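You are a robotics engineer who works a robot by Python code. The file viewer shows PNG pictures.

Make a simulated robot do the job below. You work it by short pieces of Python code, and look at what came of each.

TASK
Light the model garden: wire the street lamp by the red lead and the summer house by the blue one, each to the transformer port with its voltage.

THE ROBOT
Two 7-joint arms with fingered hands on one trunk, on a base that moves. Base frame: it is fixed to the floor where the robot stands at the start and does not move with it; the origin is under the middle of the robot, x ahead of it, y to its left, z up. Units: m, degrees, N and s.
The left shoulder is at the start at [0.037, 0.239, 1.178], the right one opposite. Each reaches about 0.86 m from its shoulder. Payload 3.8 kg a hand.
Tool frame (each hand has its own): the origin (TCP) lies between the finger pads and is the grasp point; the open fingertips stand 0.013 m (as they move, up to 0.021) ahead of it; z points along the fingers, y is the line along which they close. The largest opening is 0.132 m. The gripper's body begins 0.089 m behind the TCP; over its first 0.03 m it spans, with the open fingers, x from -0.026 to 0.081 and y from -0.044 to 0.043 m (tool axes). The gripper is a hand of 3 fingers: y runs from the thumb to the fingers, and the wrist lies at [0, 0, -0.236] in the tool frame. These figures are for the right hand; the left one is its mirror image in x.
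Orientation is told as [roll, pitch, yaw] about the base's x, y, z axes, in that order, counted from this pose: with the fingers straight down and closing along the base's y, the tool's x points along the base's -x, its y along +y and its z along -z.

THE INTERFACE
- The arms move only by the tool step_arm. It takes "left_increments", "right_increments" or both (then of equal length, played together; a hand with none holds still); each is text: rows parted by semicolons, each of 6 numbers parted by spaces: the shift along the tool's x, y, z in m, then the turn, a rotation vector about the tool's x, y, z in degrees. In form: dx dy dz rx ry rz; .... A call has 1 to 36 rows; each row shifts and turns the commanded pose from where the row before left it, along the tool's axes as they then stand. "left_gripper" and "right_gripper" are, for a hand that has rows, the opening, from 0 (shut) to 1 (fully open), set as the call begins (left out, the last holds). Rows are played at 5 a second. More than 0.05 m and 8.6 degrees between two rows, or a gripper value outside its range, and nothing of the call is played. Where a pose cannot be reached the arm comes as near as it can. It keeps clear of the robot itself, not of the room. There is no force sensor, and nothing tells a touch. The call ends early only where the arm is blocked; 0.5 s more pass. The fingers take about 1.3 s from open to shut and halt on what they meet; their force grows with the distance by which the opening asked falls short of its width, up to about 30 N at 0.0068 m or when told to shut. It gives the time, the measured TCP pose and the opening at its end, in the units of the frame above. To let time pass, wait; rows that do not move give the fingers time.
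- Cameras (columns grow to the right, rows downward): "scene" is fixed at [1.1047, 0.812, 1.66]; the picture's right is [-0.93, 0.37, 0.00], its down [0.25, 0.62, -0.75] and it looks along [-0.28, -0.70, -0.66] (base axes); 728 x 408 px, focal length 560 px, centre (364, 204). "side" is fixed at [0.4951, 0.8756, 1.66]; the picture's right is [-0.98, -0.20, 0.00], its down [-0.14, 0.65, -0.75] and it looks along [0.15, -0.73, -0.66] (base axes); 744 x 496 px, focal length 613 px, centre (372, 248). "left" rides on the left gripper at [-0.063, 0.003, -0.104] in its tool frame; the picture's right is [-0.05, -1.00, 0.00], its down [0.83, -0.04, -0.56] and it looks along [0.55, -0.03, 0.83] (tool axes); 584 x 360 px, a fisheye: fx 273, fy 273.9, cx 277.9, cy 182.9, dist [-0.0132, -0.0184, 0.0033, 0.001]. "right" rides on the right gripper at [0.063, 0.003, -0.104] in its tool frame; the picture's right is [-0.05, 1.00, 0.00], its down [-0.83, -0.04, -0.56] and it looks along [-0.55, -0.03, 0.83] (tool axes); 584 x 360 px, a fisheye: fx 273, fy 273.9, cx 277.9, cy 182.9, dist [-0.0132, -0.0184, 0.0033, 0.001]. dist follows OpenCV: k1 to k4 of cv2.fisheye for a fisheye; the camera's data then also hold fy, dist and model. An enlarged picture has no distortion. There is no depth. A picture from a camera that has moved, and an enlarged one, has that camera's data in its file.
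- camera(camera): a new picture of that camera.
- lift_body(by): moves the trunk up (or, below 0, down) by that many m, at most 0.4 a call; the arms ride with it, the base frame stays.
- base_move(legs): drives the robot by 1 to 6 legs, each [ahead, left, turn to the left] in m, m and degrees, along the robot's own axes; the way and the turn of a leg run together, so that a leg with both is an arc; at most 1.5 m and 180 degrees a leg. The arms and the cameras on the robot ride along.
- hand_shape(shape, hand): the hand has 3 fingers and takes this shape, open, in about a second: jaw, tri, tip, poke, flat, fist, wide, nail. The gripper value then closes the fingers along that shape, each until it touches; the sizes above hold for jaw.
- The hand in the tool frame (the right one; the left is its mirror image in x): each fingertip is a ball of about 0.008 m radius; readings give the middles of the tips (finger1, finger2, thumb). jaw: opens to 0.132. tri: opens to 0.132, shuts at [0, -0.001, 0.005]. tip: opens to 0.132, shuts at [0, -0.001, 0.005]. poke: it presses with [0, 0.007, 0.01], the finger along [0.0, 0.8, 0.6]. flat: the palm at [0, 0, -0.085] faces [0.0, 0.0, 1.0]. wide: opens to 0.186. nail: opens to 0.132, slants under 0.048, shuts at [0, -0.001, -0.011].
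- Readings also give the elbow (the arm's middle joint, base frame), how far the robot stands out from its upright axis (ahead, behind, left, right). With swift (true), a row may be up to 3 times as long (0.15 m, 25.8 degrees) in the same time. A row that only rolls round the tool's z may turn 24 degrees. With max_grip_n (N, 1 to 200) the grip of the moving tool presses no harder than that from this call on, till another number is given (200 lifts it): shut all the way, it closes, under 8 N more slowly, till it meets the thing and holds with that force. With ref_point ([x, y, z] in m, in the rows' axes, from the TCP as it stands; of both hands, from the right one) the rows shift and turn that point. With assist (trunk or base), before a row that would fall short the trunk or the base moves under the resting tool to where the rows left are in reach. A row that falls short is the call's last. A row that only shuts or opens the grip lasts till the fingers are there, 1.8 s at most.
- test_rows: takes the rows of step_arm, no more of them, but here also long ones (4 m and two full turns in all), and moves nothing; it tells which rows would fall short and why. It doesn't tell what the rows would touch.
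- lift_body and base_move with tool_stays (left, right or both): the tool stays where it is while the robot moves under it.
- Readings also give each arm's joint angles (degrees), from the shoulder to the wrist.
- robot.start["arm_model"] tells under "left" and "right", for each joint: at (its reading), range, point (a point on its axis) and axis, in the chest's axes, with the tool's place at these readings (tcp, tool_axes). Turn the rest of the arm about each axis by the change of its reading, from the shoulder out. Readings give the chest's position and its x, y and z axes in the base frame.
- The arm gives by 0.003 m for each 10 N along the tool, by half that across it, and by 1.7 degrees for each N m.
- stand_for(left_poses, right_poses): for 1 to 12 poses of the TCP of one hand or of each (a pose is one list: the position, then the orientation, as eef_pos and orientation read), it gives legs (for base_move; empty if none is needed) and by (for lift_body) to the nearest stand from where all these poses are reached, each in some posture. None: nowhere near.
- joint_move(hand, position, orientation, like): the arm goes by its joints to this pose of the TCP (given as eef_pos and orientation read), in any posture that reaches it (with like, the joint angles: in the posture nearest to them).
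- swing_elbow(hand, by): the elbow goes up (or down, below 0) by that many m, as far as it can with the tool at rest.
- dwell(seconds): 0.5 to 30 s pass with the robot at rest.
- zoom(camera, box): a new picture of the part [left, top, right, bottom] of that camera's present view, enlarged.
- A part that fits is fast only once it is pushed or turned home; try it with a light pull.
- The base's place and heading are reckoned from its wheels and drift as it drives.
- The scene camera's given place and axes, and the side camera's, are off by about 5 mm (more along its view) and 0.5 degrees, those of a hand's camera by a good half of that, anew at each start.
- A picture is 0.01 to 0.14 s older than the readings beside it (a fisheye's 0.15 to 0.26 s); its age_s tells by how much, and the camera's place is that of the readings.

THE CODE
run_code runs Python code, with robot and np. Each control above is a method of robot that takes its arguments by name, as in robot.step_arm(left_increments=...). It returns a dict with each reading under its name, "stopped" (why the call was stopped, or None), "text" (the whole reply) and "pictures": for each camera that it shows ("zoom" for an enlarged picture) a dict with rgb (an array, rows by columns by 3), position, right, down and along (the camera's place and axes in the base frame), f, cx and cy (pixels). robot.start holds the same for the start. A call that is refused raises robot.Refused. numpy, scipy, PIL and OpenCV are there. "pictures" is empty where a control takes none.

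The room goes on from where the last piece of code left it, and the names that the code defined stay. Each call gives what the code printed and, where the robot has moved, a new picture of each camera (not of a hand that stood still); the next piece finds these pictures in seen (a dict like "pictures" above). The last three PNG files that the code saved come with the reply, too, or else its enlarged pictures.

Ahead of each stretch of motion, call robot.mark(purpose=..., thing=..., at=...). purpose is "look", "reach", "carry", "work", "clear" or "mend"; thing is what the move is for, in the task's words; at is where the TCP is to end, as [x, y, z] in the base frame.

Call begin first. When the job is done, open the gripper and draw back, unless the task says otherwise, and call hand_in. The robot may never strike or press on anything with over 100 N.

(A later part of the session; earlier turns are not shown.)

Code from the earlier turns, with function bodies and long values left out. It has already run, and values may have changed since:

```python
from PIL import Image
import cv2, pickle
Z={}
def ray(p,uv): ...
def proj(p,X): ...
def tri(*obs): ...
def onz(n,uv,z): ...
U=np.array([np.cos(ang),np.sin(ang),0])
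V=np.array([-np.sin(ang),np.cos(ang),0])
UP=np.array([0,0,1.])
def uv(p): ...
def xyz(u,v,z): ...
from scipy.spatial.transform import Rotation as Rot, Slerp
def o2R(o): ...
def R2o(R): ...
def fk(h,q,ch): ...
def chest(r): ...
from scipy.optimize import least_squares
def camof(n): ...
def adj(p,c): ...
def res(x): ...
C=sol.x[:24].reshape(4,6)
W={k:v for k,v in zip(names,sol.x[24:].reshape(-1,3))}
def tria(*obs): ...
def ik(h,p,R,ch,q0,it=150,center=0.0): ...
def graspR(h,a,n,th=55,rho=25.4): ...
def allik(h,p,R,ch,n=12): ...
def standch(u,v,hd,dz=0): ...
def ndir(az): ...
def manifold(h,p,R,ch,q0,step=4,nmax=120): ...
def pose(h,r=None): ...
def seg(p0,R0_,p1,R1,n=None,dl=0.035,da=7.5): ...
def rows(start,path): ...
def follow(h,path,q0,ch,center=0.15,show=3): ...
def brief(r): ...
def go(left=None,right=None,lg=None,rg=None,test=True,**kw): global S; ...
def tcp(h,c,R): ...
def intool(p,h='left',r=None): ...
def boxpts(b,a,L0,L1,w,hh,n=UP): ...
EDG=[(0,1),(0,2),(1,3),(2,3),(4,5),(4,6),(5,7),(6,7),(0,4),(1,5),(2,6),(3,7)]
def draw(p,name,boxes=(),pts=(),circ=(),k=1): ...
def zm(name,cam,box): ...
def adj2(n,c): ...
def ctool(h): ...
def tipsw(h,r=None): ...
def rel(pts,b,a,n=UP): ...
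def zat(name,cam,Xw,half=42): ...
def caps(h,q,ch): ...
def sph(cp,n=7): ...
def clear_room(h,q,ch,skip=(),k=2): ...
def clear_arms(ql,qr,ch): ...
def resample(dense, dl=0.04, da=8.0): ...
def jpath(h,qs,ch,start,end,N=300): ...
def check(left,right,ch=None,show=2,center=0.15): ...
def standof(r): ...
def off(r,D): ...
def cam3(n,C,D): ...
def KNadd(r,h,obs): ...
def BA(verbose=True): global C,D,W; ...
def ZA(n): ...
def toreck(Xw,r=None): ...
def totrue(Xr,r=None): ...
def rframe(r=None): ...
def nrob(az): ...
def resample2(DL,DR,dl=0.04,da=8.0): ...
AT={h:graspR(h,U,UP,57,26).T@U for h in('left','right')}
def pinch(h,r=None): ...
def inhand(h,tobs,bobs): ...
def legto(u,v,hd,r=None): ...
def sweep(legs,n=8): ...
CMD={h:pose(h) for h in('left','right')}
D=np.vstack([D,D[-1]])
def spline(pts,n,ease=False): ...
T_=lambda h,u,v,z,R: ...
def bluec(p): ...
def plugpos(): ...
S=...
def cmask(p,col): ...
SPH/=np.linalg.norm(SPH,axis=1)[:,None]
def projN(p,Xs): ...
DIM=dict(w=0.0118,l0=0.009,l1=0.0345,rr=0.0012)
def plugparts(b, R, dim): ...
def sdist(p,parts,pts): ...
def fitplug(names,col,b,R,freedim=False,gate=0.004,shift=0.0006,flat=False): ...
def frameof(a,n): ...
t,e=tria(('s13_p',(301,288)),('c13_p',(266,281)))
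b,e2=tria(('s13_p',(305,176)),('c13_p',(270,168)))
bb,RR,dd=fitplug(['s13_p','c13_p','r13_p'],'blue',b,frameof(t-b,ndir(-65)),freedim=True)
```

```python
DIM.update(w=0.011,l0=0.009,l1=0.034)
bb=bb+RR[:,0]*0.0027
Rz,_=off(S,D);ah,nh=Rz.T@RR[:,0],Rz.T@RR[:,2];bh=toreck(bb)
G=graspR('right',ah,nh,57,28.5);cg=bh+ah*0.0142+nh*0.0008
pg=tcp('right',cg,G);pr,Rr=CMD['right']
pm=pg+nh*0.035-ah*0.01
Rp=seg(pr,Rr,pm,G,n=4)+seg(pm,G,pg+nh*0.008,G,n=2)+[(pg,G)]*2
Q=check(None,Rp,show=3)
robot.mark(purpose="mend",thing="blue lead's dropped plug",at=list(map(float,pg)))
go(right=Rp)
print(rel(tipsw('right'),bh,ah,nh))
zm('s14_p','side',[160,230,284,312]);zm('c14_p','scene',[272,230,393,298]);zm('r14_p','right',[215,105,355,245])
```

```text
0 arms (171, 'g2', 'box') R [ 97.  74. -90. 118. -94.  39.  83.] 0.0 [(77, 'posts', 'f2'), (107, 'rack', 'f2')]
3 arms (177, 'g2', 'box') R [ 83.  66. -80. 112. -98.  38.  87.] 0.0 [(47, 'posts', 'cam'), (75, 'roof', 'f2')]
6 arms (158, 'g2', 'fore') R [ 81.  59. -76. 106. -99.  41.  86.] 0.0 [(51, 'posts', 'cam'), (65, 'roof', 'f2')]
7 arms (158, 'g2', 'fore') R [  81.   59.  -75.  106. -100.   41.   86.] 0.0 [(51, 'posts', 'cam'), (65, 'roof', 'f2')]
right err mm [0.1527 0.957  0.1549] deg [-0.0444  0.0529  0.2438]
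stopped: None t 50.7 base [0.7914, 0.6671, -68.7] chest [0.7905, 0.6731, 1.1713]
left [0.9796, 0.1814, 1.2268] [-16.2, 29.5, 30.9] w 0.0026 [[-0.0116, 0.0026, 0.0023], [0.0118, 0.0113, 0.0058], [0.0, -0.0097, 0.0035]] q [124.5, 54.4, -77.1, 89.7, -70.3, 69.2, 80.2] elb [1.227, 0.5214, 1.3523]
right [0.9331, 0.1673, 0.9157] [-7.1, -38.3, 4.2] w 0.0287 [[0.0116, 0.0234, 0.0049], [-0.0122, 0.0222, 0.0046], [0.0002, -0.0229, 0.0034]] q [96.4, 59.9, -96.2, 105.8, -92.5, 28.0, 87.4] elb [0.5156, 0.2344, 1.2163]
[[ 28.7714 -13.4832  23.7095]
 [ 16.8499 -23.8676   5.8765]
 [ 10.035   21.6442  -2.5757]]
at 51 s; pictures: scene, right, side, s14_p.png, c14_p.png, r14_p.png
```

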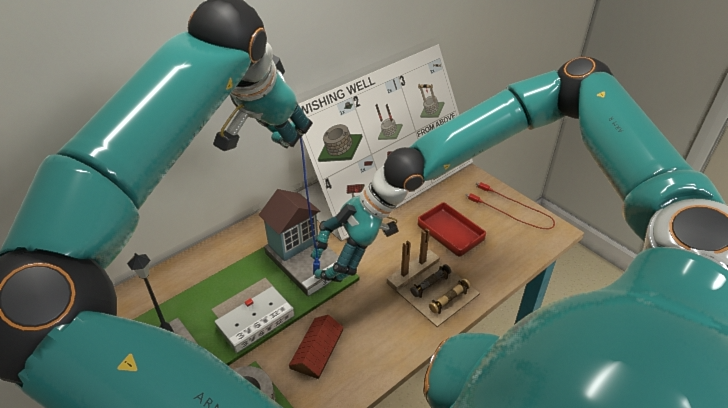

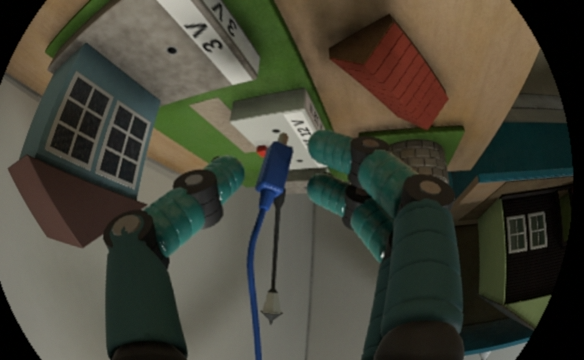

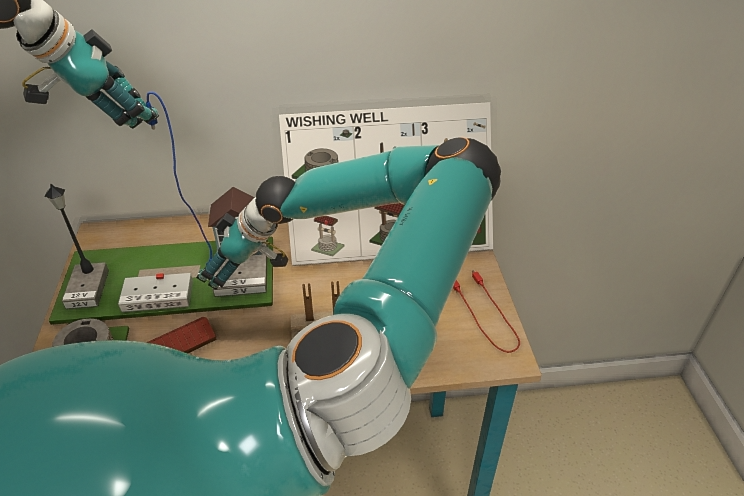

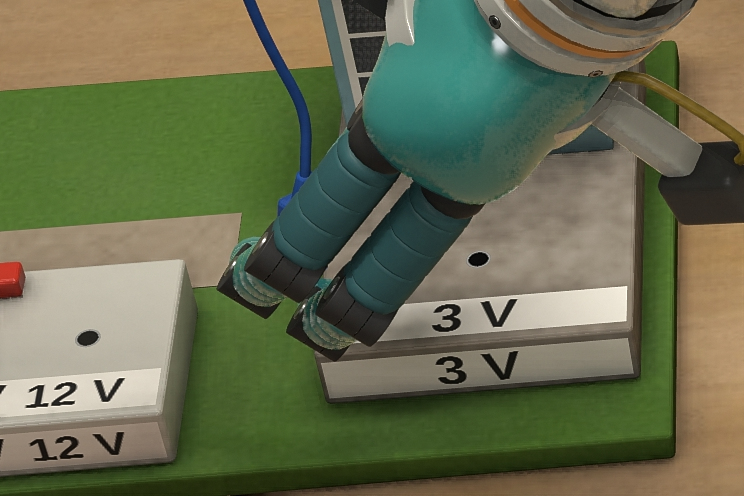

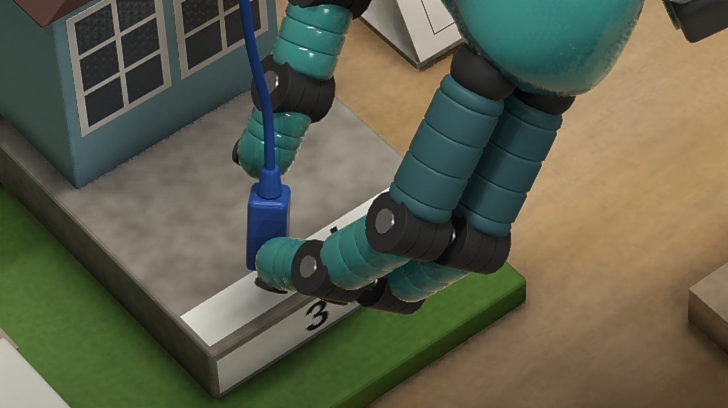

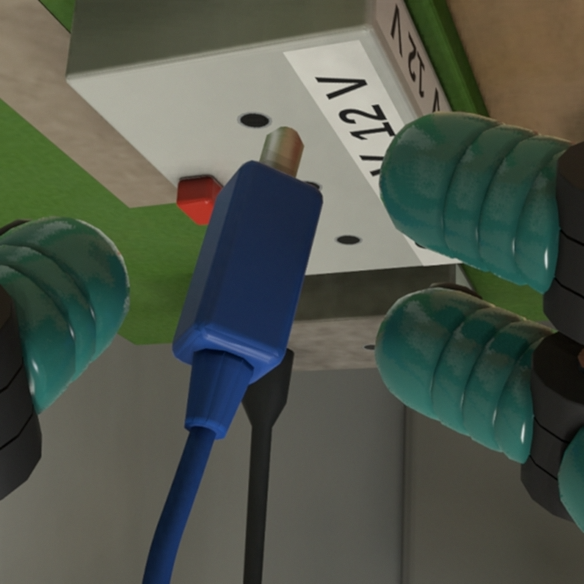

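```python
S14=S
th_,e1=tria(('c14_p',(263,153)),('r14_p',(65,282)));f2_,e2=tria(('c14_p',(281,262)),('r14_p',(433,347)))
b_,e3=tria(('c14_p',(270,168)),('r14_p',(205,428)));t_,e4=tria(('c13_p',(266,281)),('r14_p',(283,146)))
print(e1,e2,e3,e4,np.linalg.norm(t_-b_))
a_=(t_-b_)/np.linalg.norm(t_-b_);F=frameof(a_,RR[:,2])
print(rel([f2_,th_,(f2_+th_)/2],b_,F[:,0],F[:,2]))
print(rel([b_,t_],bb,RR[:,0],RR[:,2]))
print(intool(toreck(th_),'right')*1000,intool(toreck(f2_),'right')*1000)
```

```text
[0.2, 0.2] [0.7, 0.7] [1.4, 1.4] [1.7, 1.7] 0.0416462756445407
[[ 17.5156 -23.2065   6.3224]
 [ 11.2347  21.2846  -3.3928]
 [ 14.3752  -0.961    1.4648]]
[[-1.3603  0.2898 -0.531 ]
 [40.2844  0.3095 -0.8843]]
[ -0.9883 -23.4787   4.0167] [-12.2122  21.1003   4.1961]
at 51 s; pictures: none, as the robot has not moved
```

```python
p1=pg-nh*0.0007+np.cross(nh,ah)*0.0007
go(right=[(p1,G)]*3,rg=0.0,max_grip_n=7)
S15=S
zm('s15_p','side',[160,230,284,312]);zm('c15_p','scene',[272,230,393,298]);zm('r15_p','right',[215,105,355,245])
```

```text
right err mm [ 0.0802 -0.031   0.6525] deg [-0.1226  0.0473  0.1818]
stopped: None t 51.7 base [0.7914, 0.6671, -68.7] chest [0.7904, 0.6731, 1.1713]
left [0.9796, 0.1813, 1.2266] [-16.2, 29.5, 30.9] w 0.0026 [[-0.0116, 0.0026, 0.0023], [0.0118, 0.0113, 0.0058], [0.0, -0.0097, 0.0035]] q [124.5, 54.4, -77.1, 89.7, -70.3, 69.2, 80.2] elb [1.227, 0.5214, 1.3523]
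right [0.9334, 0.1654, 0.9161] [-7.2, -38.3, 4.2] w 0.0058 [[0.0119, 0.0129, 0.0045], [-0.0124, 0.0123, 0.0066], [0.0004, -0.0119, 0.0056]] q [96.4, 59.8, -96.1, 105.5, -92.3, 28.0, 87.2] elb [0.5163, 0.234, 1.2158]
at 52 s; pictures: scene, right, side, s15_p.png, c15_p.png, r15_p.png
```

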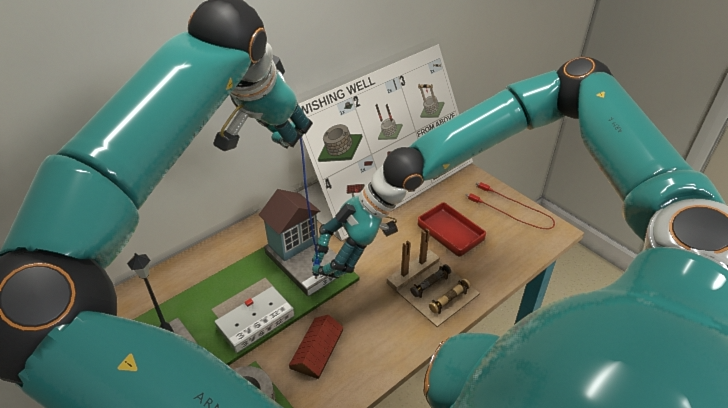

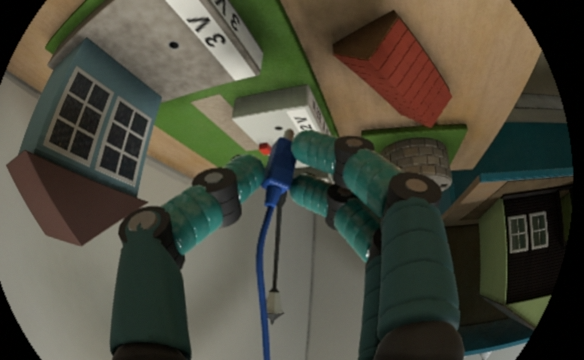

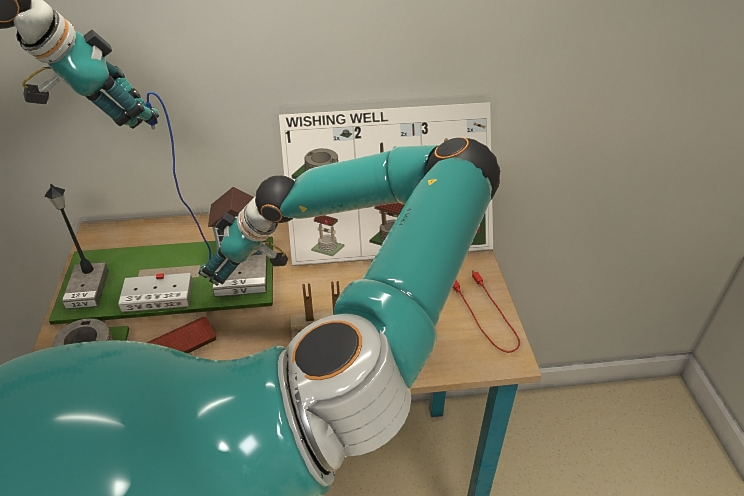

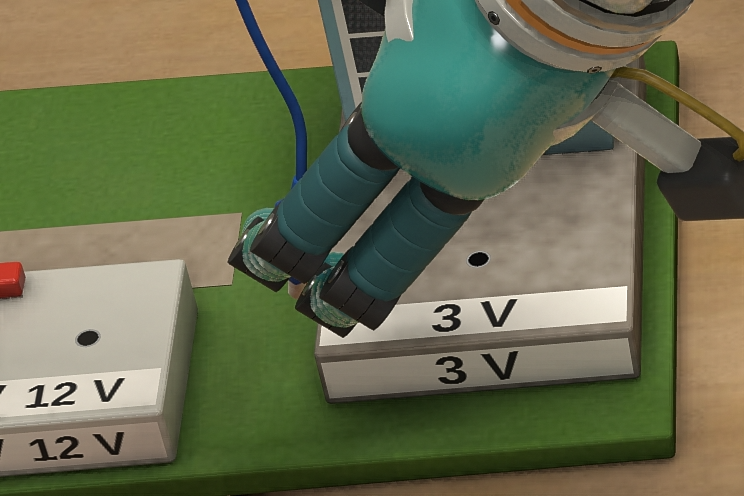

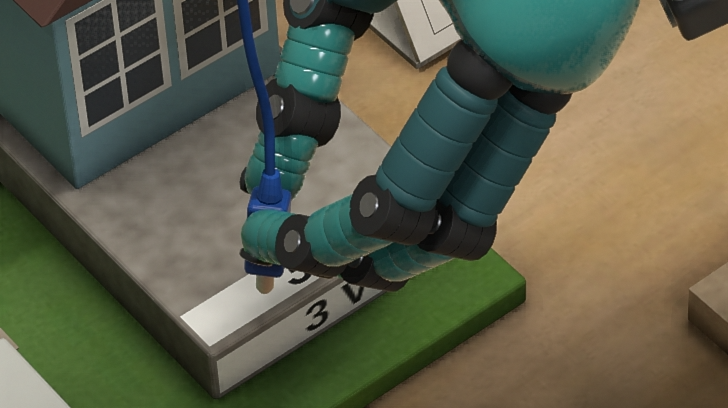

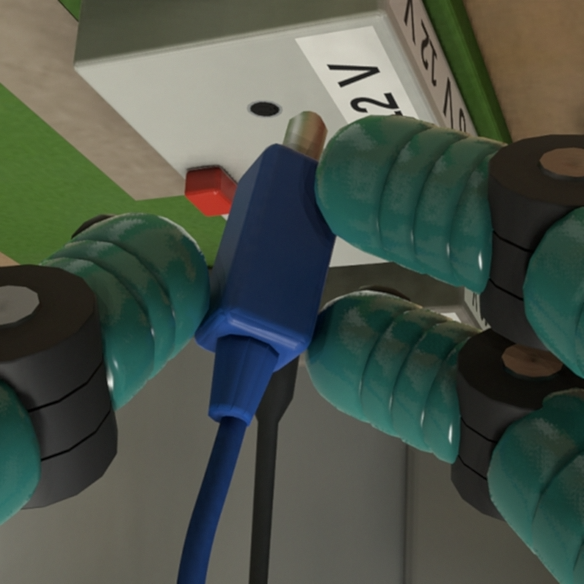

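```python
def multi(start,wps,n=None,dl=0.03,da=6):
    # smooth path through poses
    from scipy.interpolate import make_interp_spline
    from scipy.spatial.transform import RotationSpline
    al=[start]+list(wps);w=[0]
    for (p0,Ra),(p1,Rb) in zip(al,al[1:]): w.append(w[-1]+max(np.linalg.norm(p1-p0)/dl,np.degrees(Rot.from_matrix(Ra.T@Rb).magnitude())/da,0.3))
    w=np.array(w);n=n or int(np.ceil(w[-1]));f=make_interp_spline(w,np.array([p for p,_ in al]),k=min(2,len(al)-1));sl_=Slerp(w,Rot.from_matrix([R for _,R in al]))
    ts=np.minimum(np.arange(1,n+1)/n*w[-1],w[-1]);return [(f(t),sl_(t).as_matrix()) for t in ts]
Rz,_=off(S,D);Ur,Vr=Rz.T@U,Rz.T@V
def tilt(R,deg): return Rot.from_rotvec(Ur*np.radians(deg)).as_matrix()@R   # + leans the cord toward the wall
print(uv(tilt(np.eye(3),15)@UP))
GL=graspR('left',-UP,ndir(48),57,26);GR=graspR('right',-UP,ndir(-48),57,28.5)
def PT(h,u,v,z,R): return (tcp(h,toreck(xyz(u,v,z)),R),R)
Lp=multi(CMD['left'],[PT('left',1.03,-0.10,1.12,tilt(GL,18)),PT('left',1.075,-0.11,1.0,tilt(GL,20)),PT('left',1.09,-0.15,0.94,tilt(GL,12))],n=14)
Rp=[CMD['right']]+multi(CMD['right'],[PT('right',0.915,-0.165,0.915,tilt(GR,12))],n=6)
Q=check(Lp,Rp,show=3)
robot.mark(purpose="carry",thing="blue lead",at=list(map(float,Lp[-1][0])))
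go(left=Lp,right=Rp,rg=0.0,lg=0.0,max_grip_n=20)
S16=S
zm('s16_a','side',[60,180,300,340]);zm('c16_a','scene',[170,200,400,360])
```

```text
[ 0.001  -0.2588  0.9659]
0 arms (154, 'g2', 'fore') L [122.  56. -75.  93. -69.  70.  81.] 0.0 [(240, 'lantern', 'th2'), (266, 'house', 'th2')] R [ 92.  60. -91. 106. -95.  31.  87.] 0.0 [(51, 'posts', 'cam'), (65, 'roof', 'f2')]
3 arms (131, 'g2', 'box') L [115.  60. -75.  98. -65.  72.  80.] 0.0 [(191, 'lantern', 'th'), (238, 'house', 'th2')] R [ 89.  58. -82. 101. -91.  44.  81.] 0.0 [(57, 'house', 'th'), (60, 'posts', 'cam')]
6 arms (133, 'g2', 'box') L [108.  64. -77. 101. -64.  69.  78.] 0.0 [(138, 'lantern', 'th'), (184, 'lpost', 'th')] R [ 89.  56. -79.  97. -88.  53.  77.] 0.0 [(47, 'house', 'th'), (63, 'hplinth', 'f2')]
9 arms (141, 'g2', 'g') L [ 99.  65. -78. 102. -68.  65.  74.] 0.0 [(95, 'lantern', 'th'), (127, 'lpost', 'th')] R [ 88.  56. -78.  97. -89.  54.  77.] 0.0 [(47, 'house', 'th'), (63, 'hplinth', 'f2')]
12 arms (142, 'g2', 'g2') L [ 92.  64. -78. 100. -77.  58.  70.] 0.0 [(62, 'lantern', 'th'), (79, 'lpost', 'th')] R [ 87.  55. -77.  97. -89.  55.  77.] 0.0 [(47, 'house', 'th'), (63, 'hplinth', 'f2')]
13 arms (142, 'g2', 'g2') L [ 89.  62. -78.  98. -81.  56.  68.] 0.0 [(49, 'lantern', 'th'), (66, 'lpost', 'th')] R [ 87.  55. -77.  97. -89.  55.  77.] 0.0 [(47, 'house', 'th'), (63, 'hplinth', 'f2')]
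left err mm [0.2527 0.546  0.097 ] deg [ 0.0674 -0.144  -0.1455]
right err mm [-0.4622 -1.2682  1.9813] deg [ 0.1116 -0.0744  0.0106]
stopped: None t 55.0 base [0.7914, 0.6671, -68.7] chest [0.7904, 0.673, 1.1713]
left [1.0894, 0.2199, 0.9419] [-2.8, 26.1, 36.6] w 0.0026 [[-0.0116, 0.0026, 0.0023], [0.0118, 0.0113, 0.0058], [0.0, -0.0097, 0.0035]] q [94.9, 62.9, -86.1, 98.3, -76.4, 51.2, 67.1] elb [1.301, 0.5474, 1.2186]
right [0.9149, 0.1421, 0.9188] [-3.9, -26.1, 3.6] w 0.0031 [[0.0122, -0.0005, 0.0003], [-0.0124, 0.0123, 0.0066], [0.0008, -0.0081, 0.0029]] q [100.1, 56.3, -95.4, 96.6, -79.4, 43.6, 75.7] elb [0.5397, 0.2288, 1.2299]
at 55 s; pictures: scene, right, left, side, s16_a.png, c16_a.png
```

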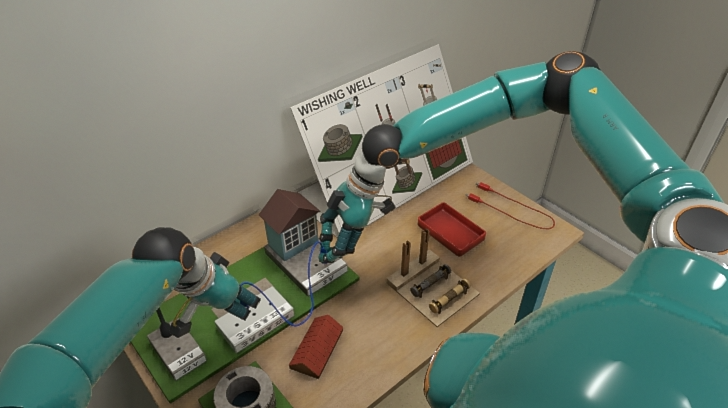

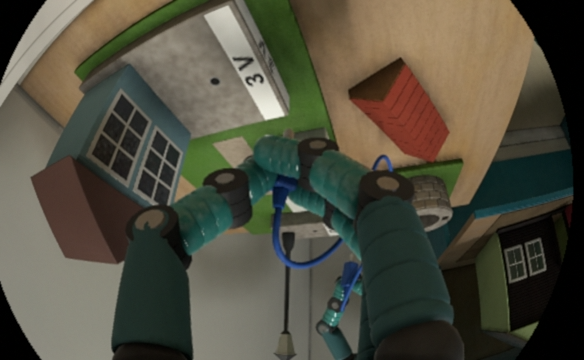

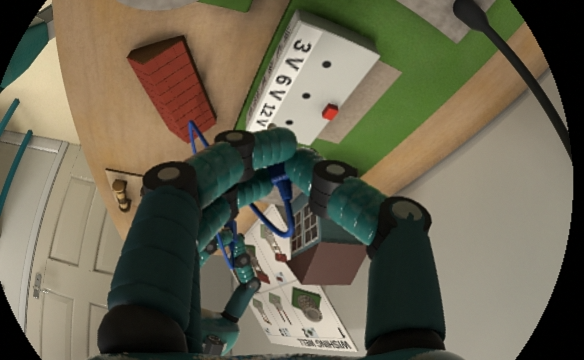

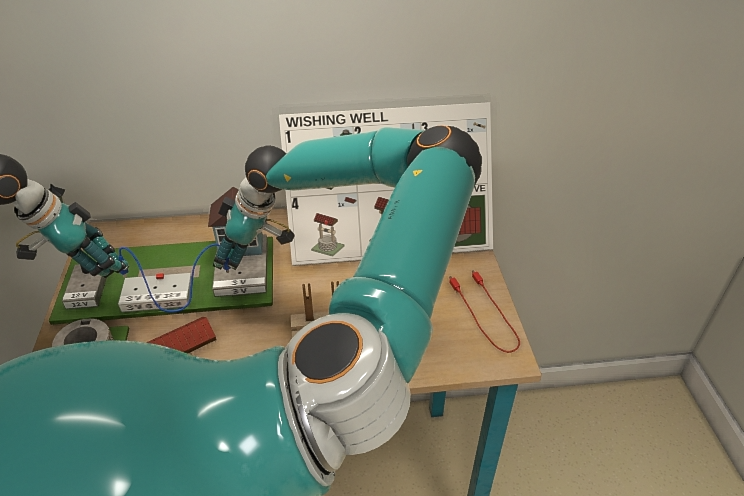

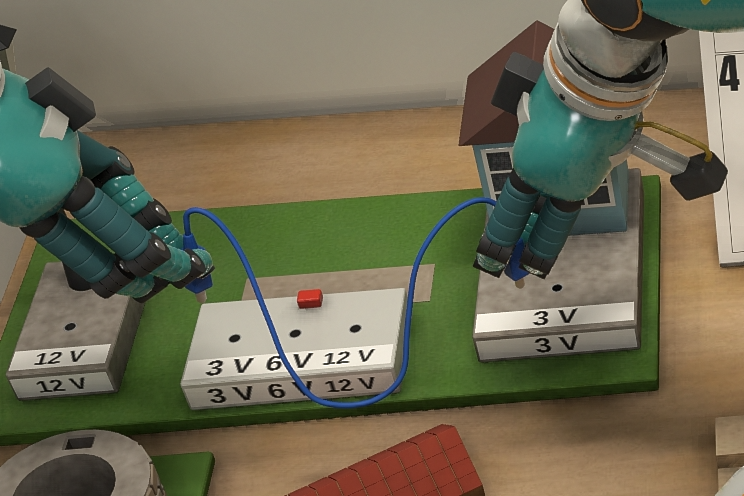

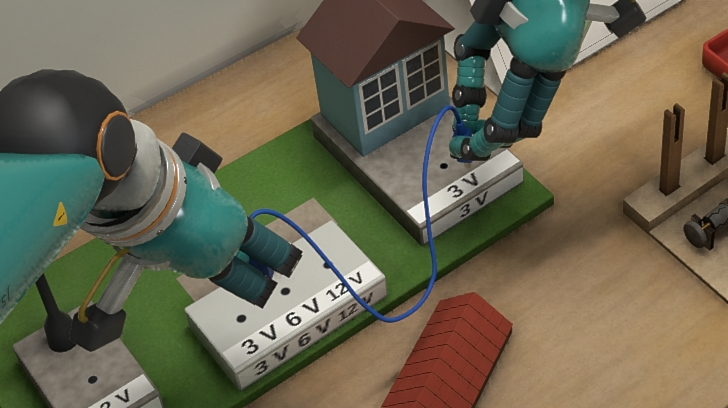

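```python
zm('r16_p','right',[215,105,355,245]);zm('s16_r','side',[170,220,294,302]);zat('l16_o','left',pinch('right')+[0,0,-0.008],26)
```

```text
at 55 s; pictures: r16_p.png, s16_r.png, l16_o.png
```

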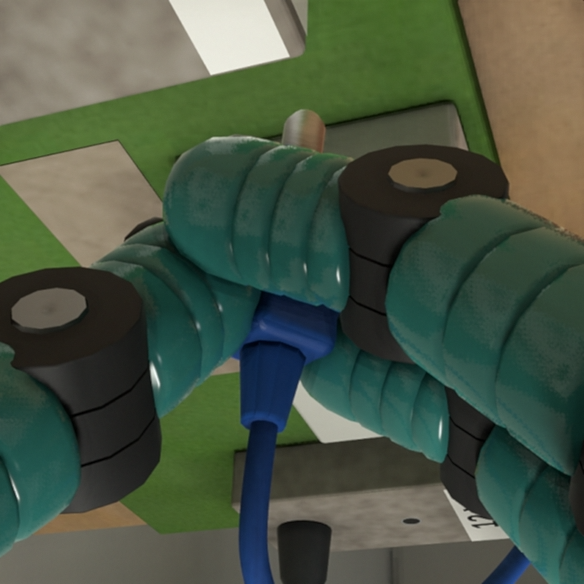

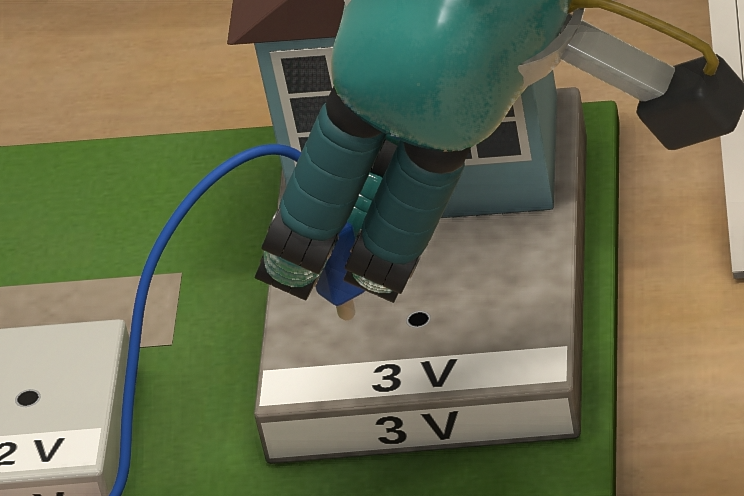

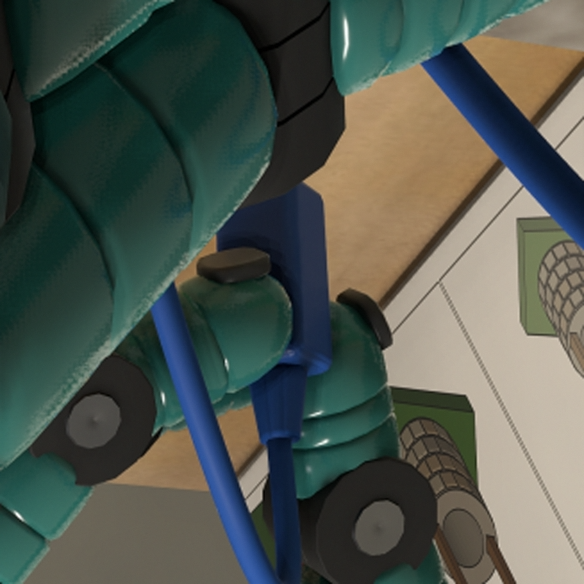

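```python
zm('l16_p','left',[215,105,355,245]);zm('s16_l','side',[70,230,194,312]);zat('r16_o','right',pinch('left')+[0,0,-0.008],26)
```

```text
at 55 s; pictures: l16_p.png, s16_l.png, r16_o.png
```

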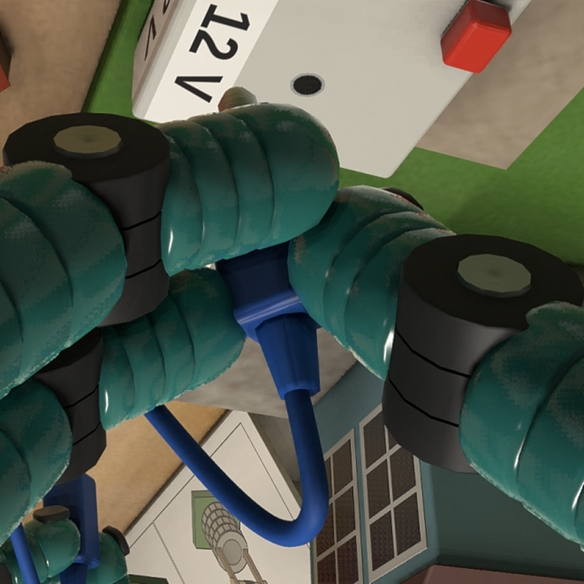

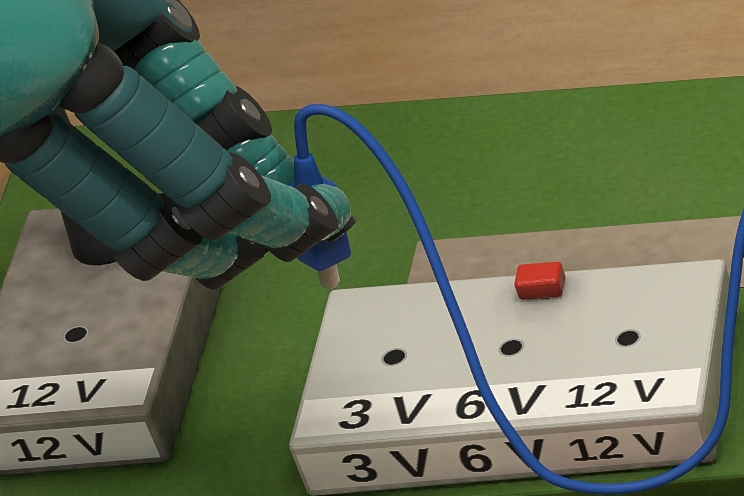

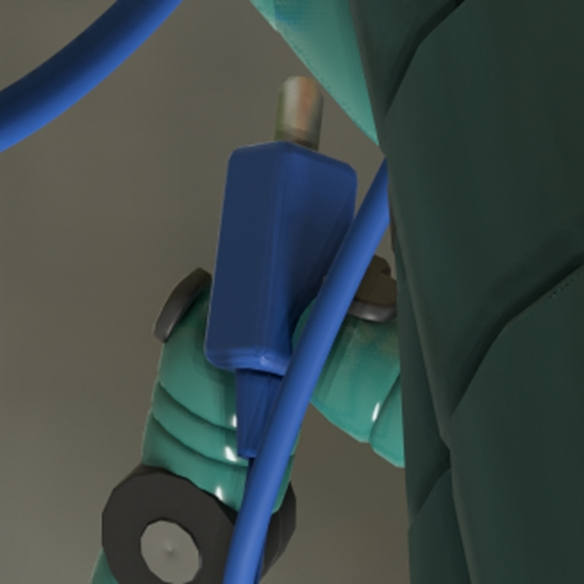

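```python
IL=inhand('left',[('l16_p',(238,105)),('s16_l',(330,280)),('r16_o',(300,97))],[('l16_p',(300,391)),('s16_l',(304,159)),('r16_o',(256,453))])
inhand('left',[('l16_p',(238,105)),('s16_l',(330,280))],[('l16_p',(300,391)),('s16_l',(304,159))])
inhand('left',[('l16_p',(238,105)),('r16_o',(300,97))],[('l16_p',(300,391)),('r16_o',(256,453))])
inhand('left',[('s16_l',(330,280)),('r16_o',(300,97))],[('s16_l',(304,159)),('r16_o',(256,453))])
IR=inhand('right',[('r16_p',(304,129)),('s16_r',(346.5,311))],[('r16_p',(262,421)),('l16_o',(281,437))])
for n,k in[('l16_p','T12'),('r16_p','T3'),('r16_p','lamp'),('s16_r','house'),('s16_l','T3')]: print(n,k,proj(ZA(n),W[k]))
print(AT, graspR('right',U,UP,57,28.5).T@U)
```

```text
left tip [-7.5766  5.7522 31.0278] [0.8, 0.8, 1.0] boot [14.3808 -3.441  -2.9314] [0.5, 0.8, 1.2] len 41.47125954027781 dir uv [ 0.0501  0.2066 -0.9771]
left tip [-7.6679  5.721  32.1177] [0.3, 0.3] boot [14.1882 -3.3744 -2.1203] [0.1, 0.1] len 41.625194940683244 dir uv [ 0.0459  0.2018 -0.9784]
left tip [-8.5548  5.3978 30.063 ] [0.6, 0.6] boot [13.5841 -3.8819 -3.8628] [0.7, 0.7] len 41.55966507233866 dir uv [ 0.0534  0.2095 -0.9764]
left tip [-6.6637  6.119  30.7279] [0.7, 0.7] boot [14.9138 -3.1402 -3.1809] [0.9, 0.9] len 41.24472371894746 dir uv [ 0.0425  0.207  -0.9774]
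right tip [ 7.1577  7.1449 29.4053] [1.0, 1.0] boot [-14.2761   0.8498  -6.4676] [0.7, 0.7] len 42.259922496786636 dir uv [-0.0519  0.1083 -0.9928]
l16_p T12 [307.0846  86.6985]
r16_p T3 [407.1349 394.185 ]
r16_p lamp [408.5476 518.1229]
s16_r house [418.552  318.3842]
s16_l T3 [393.5395 357.7278]
{'left': array([-0.4895,  0.2388,  0.8387]), 'right': array([0.4895, 0.2388, 0.8387])} [0.4786 0.2599 0.8387]
at 55 s; pictures: none, as the robot has not moved
```

```python
INH={'left':IL,'right':IR}
def plugpose(h,sock,dz,az,Rref=None):
    # tool pose with the pin upright and its very end dz above the socket's mouth
    t,b=INH[h];at=(t-b)/np.linalg.norm(t-b)
    R=graspR(h,-UP,ndir(az),57,27) if Rref is None else Rref
    a_=R@at;ax=np.cross(a_,-UP);R=Rot.from_rotvec(ax/max(np.linalg.norm(ax),1e-9)*np.arcsin(np.linalg.norm(ax))).as_matrix()@R
    return toreck(sock)+UP*(dz+0.0026)-R@t,R
HL=plugpose('left',W['T3'],0.008,48);HR=plugpose('right',W['house'],0.008,-42)
mid=lambda A,B,dz:((A[0]*0.3+B[0]*0.7)*[1,1,0]+UP*(B[0][2]+dz),B[1])
Lp=multi(CMD['left'],[mid(CMD['left'],HL,0.03),HL],n=6)+[HL]
Rp=multi(CMD['right'],[mid(CMD['right'],HR,0.022),HR],n=6)+[HR]
Q=check(Lp,Rp,show=3)
for h,H_ in(('left',HL),('right',HR)):
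    q,e,m,el=ik(h,H_[0]-UP*0.018,H_[1],chest(S),Q[h][-1][0]);print(clear_room(h,q,chest(S),k=5))
```

```text
0 arms (145, 'g2', 'g2') L [ 92.  64. -84.  99. -81.  49.  68.] 0.0 [(44, 'lantern', 'th'), (61, 'lpost', 'th')] R [ 96.  57. -91.  97. -85.  44.  79.] 0.0 [(41, 'house', 'th'), (60, 'hplinth', 'f2')]
3 arms (157, 'g2', 'g2') L [ 83.  64. -79. 101. -94.  41.  69.] 0.0 [(41, 'lantern', 'th'), (48, 'lpost', 'th')] R [ 88.  56. -84.  97. -99.  44.  89.] 0.0 [(24, 'house', 'th'), (41, 'hplinth', 'f2')]
6 arms (164, 'g2', 'g2') L [ 78.  61. -77.  97. -95.  41.  66.] 0.0 [(20, 'trafo', 'f2'), (28, 'well', 'f')] R [  83.   54.  -80.   92. -100.   44.   84.] 0.0 [(11, 'house', 'th'), (20, 'hplinth', 'f2')]
[(2, 'trafo', 'f2'), (12, 'well', 'f'), (38, 'table', 'f2'), (39, 'lpost', 'th'), (40, 'lplinth', 'f2')]
[(2, 'hplinth', 'f2'), (11, 'house', 'th'), (33, 'posts', 'cam'), (38, 'table', 'f2'), (57, 'roof', 'f2')]
at 55 s; pictures: none, as the robot has not moved
```

```python
robot.mark(purpose="carry",thing="blue lead",at=list(map(float,HL[0])))
go(left=Lp,right=Rp)
S17=S
zm('l17_p','left',[235,80,315,160]);zm('s17_l','side',[70,240,194,322]);zat('r17_o','right',toreck(W['T3'])+[0,0,0.015],26)
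```

```text
left err mm [-1.081   1.0057 -0.6545] deg [ 0.3173 -0.1264  0.0002]
right err mm [-0.6795 -0.4623  0.8877] deg [-0.1292 -0.1205 -0.2394]
stopped: None t 56.9 base [0.7914, 0.6672, -68.7] chest [0.7913, 0.6744, 1.1726]
left [1.1077, 0.19, 0.8776] [-14.9, 31.7, 30.3] w 0.0026 [[-0.0116, 0.0026, 0.0023], [0.0118, 0.0113, 0.0058], [0.0, -0.0097, 0.0035]] q [86.9, 61.3, -89.5, 96.2, -89.6, 33.7, 66.0] elb [1.3042, 0.5531, 1.1842]
right [0.9156, 0.0949, 0.8781] [-10.1, -30.6, -1.3] w 0.0025 [[0.0131, -0.0023, 0.0026], [-0.0118, 0.0122, 0.0048], [0.0008, -0.0081, 0.0029]] q [96.3, 54.1, -99.6, 91.9, -91.3, 32.2, 85.9] elb [0.5437, 0.2276, 1.2087]
at 57 s; pictures: scene, right, left, side, l17_p.png, s17_l.png, r17_o.png
```

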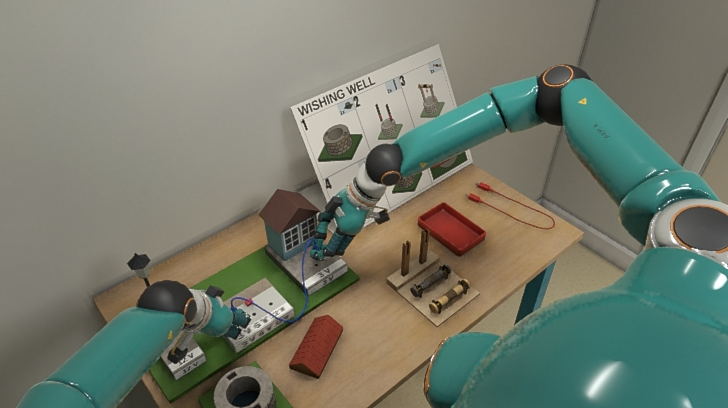

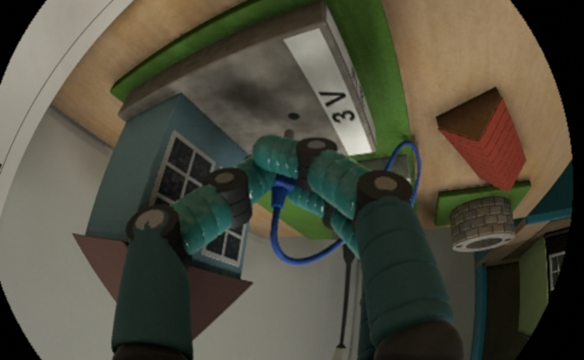

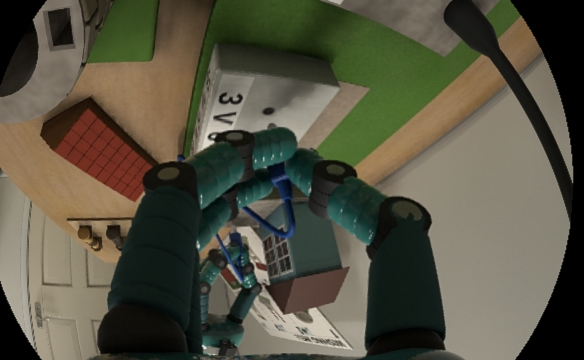

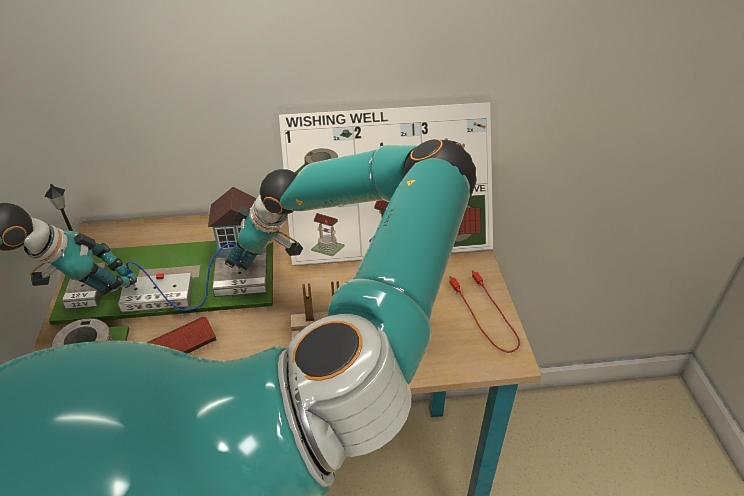

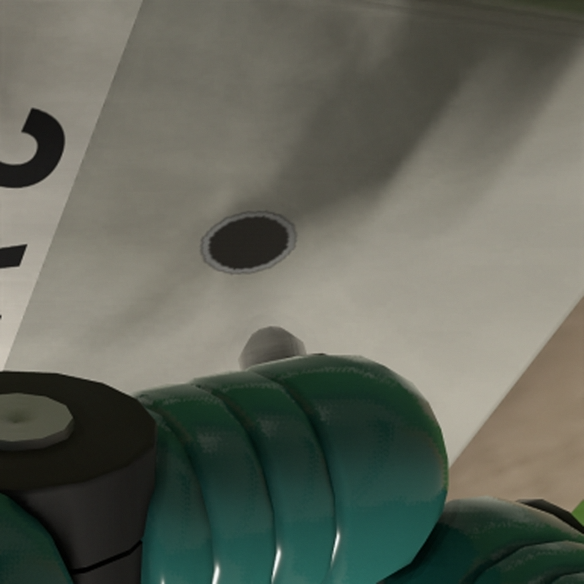

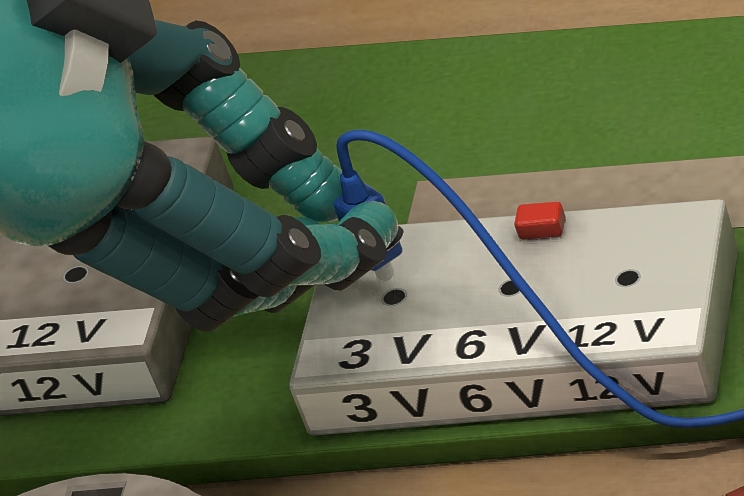

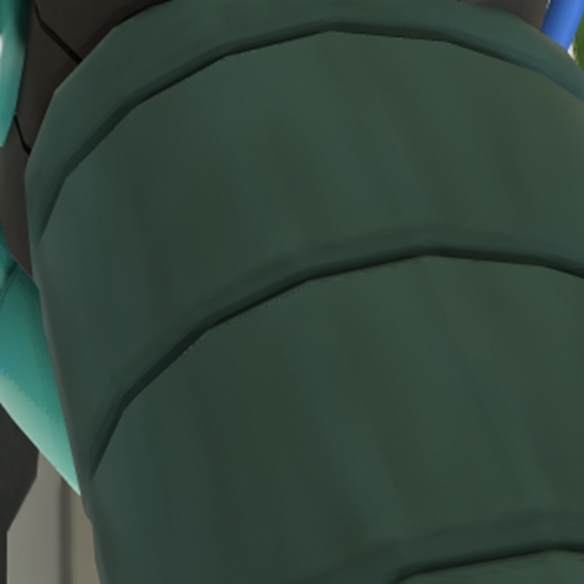

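```python
zm('r17_p','right',[245,85,325,165]);zm('s17_r','side',[180,230,304,312]);zm('c17_r','scene',[255,235,376,303])
```

```text
at 57 s; pictures: r17_p.png, s17_r.png, c17_r.png
```

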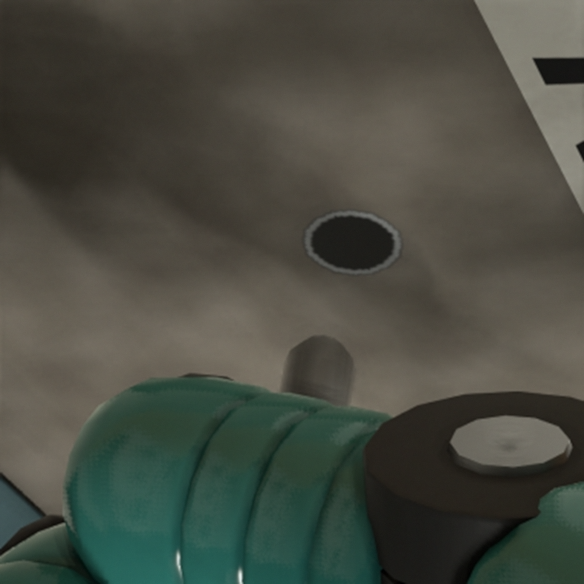

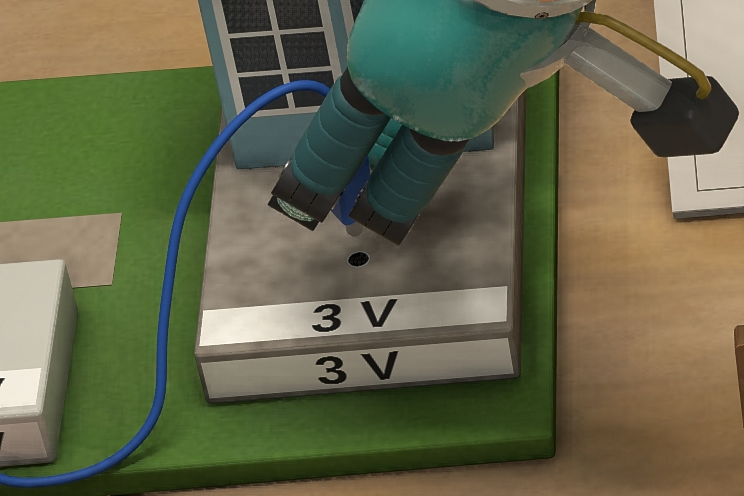

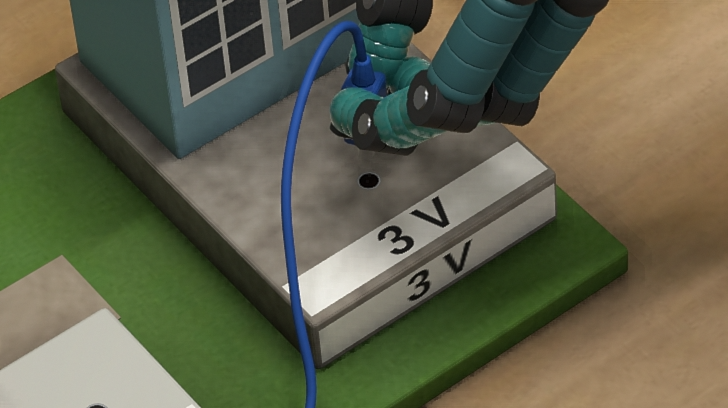

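```python
def crops(items,name='crop.png',hw=30,size=420):
    ims=[]
    for n,c0,marks in items:
        k=size/(2*hw);M=np.array([[k,0,size/2-(c0[0]-0.5)*k-0.5],[0,k,size/2-(c0[1]-0.5)*k-0.5]])
        im=cv2.warpAffine(Z[n]['rgb'],M,(size,size),flags=cv2.INTER_CUBIC)
        lo,hi=np.percentile(im,[1,99.5]);im=np.clip((im-lo)/(hi-lo)*255,0,255).astype(np.uint8)
        for (x,y),r_ in marks: cv2.circle(im,(int(16*(size/2+(x-c0[0])*k-0.5)),int(16*(size/2+(y-c0[1])*k-0.5))),int(16*r_*k),(255,0,255),1,cv2.LINE_AA,4)
        ims.append(im)
    Image.fromarray(np.hstack(ims)).save(name)
crops([('s17_l',(390,283),[((385.5,272.5),8),((394.5,297),1)]),('s17_r',(356,243),[((355,228),8),((358,259),1)])])
def diffm(tobs,sobs):
    t,e=tria(*tobs);s_,e2=tria(*sobs);print('tip-socket uv mm',uv(t-s_)*1000,e,e2,'socket',uv(s_));return t-s_
dL=diffm([('l17_p',(274,361)),('s17_l',(385.5,272.5))],[('l17_p',(249,242.5)),('s17_l',(394.5,297))])
dR=diffm([('r17_p',(319,371)),('s17_r',(355,228))],[('r17_p',(352.5,242)),('s17_r',(358,259))])
print(Z['l17_p']['f']*0.0026/0.145)
```

```text
tip-socket uv mm [-0.1794  0.0853 11.2463] [0.8, 0.8] [1.1, 1.1] socket [ 1.0956 -0.1848  0.8374]
tip-socket uv mm [-0.8606 -0.9438 12.8743] [0.4, 0.4] [0.3, 0.3] socket [ 0.9026 -0.2085  0.8377]
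33.213655172413795
at 57 s; pictures: crop.png
```

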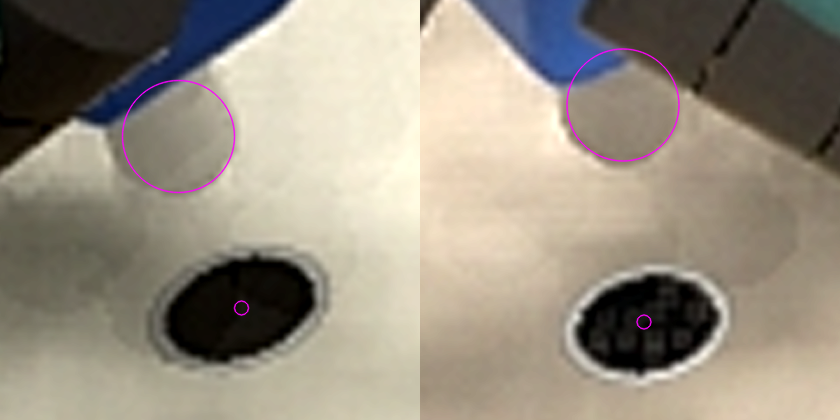

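```python
pl,Rl=CMD['left']
robot.mark(purpose="work",thing="blue plug into the transformer's 3 V port",at=list(map(float,pl-UP*0.02)))
p1=pl-UP*0.008-np.array([dL[0],dL[1],0])*0.7
go(left=seg(pl,Rl,p1,Rl,n=2)+[(p1,Rl)]*2)
S18=S
zm('l18_p','left',[235,80,315,160]);zm('s18_l','side',[70,240,194,322])
crops([('s18_l',(392,290),[((394.5,297),1)])])
```

```text
left err mm [-1.3191  0.7218  0.3455] deg [ 0.3907 -0.0836 -0.0525]
stopped: None t 57.8 base [0.7914, 0.6671, -68.7] chest [0.7914, 0.6742, 1.1725]
left [1.1076, 0.1897, 0.8706] [-14.8, 31.7, 30.3] w 0.0026 [[-0.0116, 0.0026, 0.0023], [0.0118, 0.0113, 0.0058], [0.0, -0.0097, 0.0035]] q [86.1, 60.7, -89.7, 95.7, -90.2, 33.0, 66.0] elb [1.3061, 0.5523, 1.1778]
right [0.9157, 0.0951, 0.8779] [-9.9, -30.5, -1.2] w 0.0025 [[0.0131, -0.0023, 0.0026], [-0.0118, 0.0122, 0.0048], [0.0008, -0.0081, 0.0029]] q [96.4, 54.1, -99.6, 92.0, -91.3, 32.3, 86.0] elb [0.5437, 0.2276, 1.2087]
at 58 s; pictures: scene, left, side, l18_p.png, s18_l.png, crop.png
```

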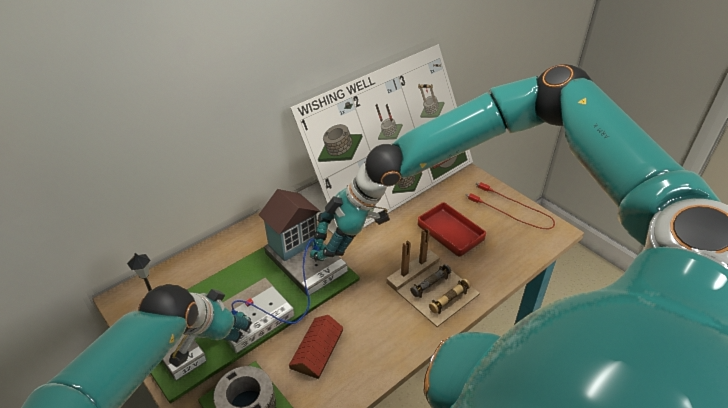

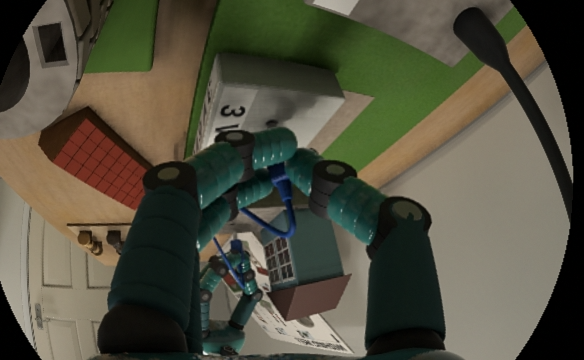

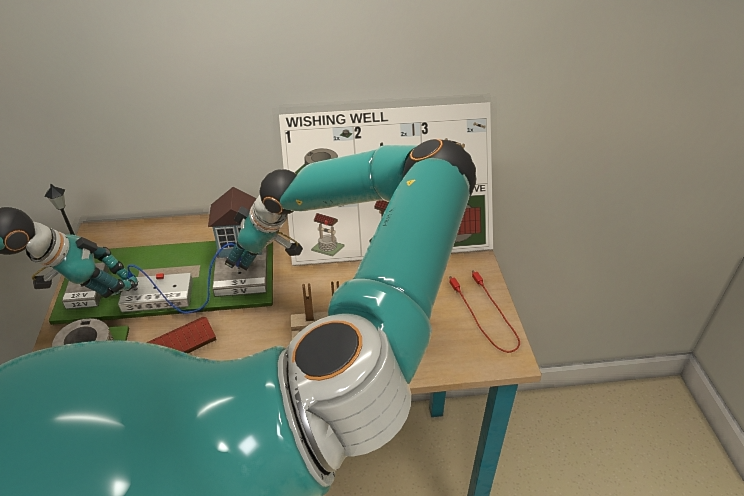

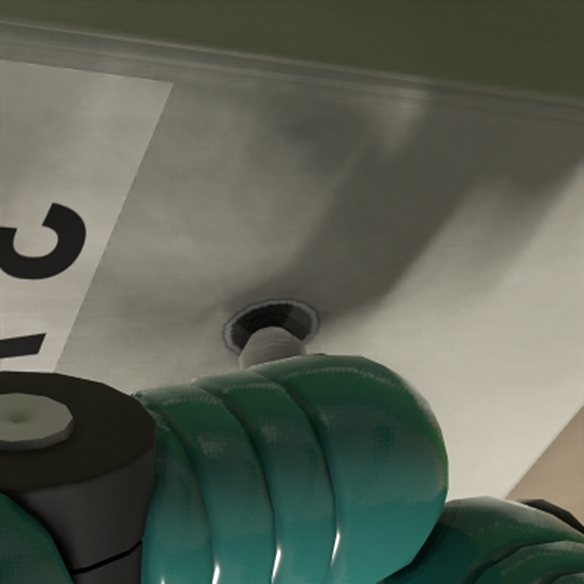

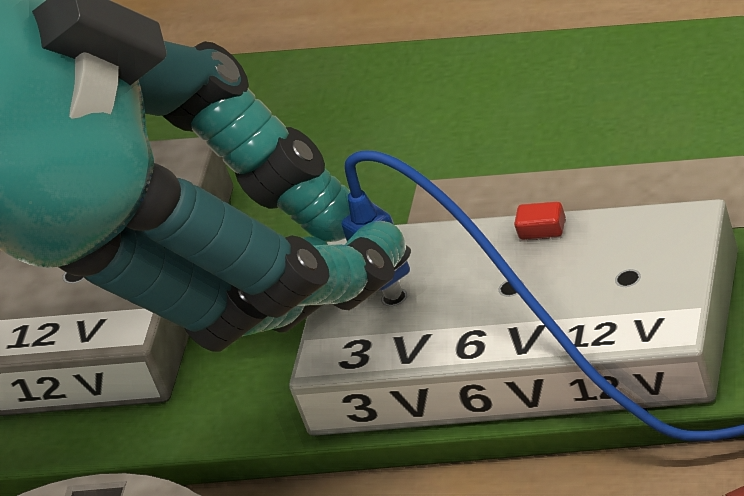

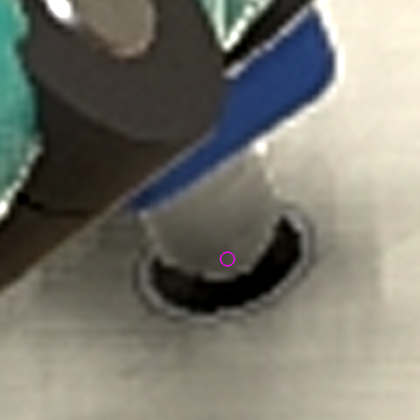

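```python
pl,Rl=CMD['left']
p1=pl-UP*0.0115
go(left=seg(pl,Rl,p1,Rl,n=5)+[(p1,Rl)]*2)
S19=S
zm('l19_p','left',[215,105,355,245]);zm('s19_l','side',[70,240,194,322])
crops([('s19_l',(392,285),[((394.5,297),1)])],hw=45)
```

```text
left err mm [-0.9191 -0.4782  4.0455] deg [-0.0812  0.22    0.0056]
stopped: None t 59.3 base [0.7914, 0.6671, -68.7] chest [0.7912, 0.6747, 1.1726]
left [1.108, 0.1885, 0.8628] [-15.1, 32.2, 30.2] w 0.0033 [[-0.0129, -0.002, 0.0011], [0.0115, 0.0107, 0.0054], [0.0007, -0.009, 0.0032]] q [85.2, 60.2, -89.8, 95.0, -90.7, 32.0, 65.7] elb [1.3024, 0.5535, 1.1723]
right [0.9147, 0.0948, 0.8788] [-9.9, -30.5, -1.2] w 0.0021 [[0.0124, -0.002, 0.0009], [-0.0118, 0.0122, 0.0048], [-0.0003, -0.0091, 0.0035]] q [96.3, 54.1, -99.7, 91.9, -91.3, 32.2, 85.9] elb [0.5436, 0.227, 1.2074]
at 59 s; pictures: scene, left, side, l19_p.png, s19_l.png, crop.png
```

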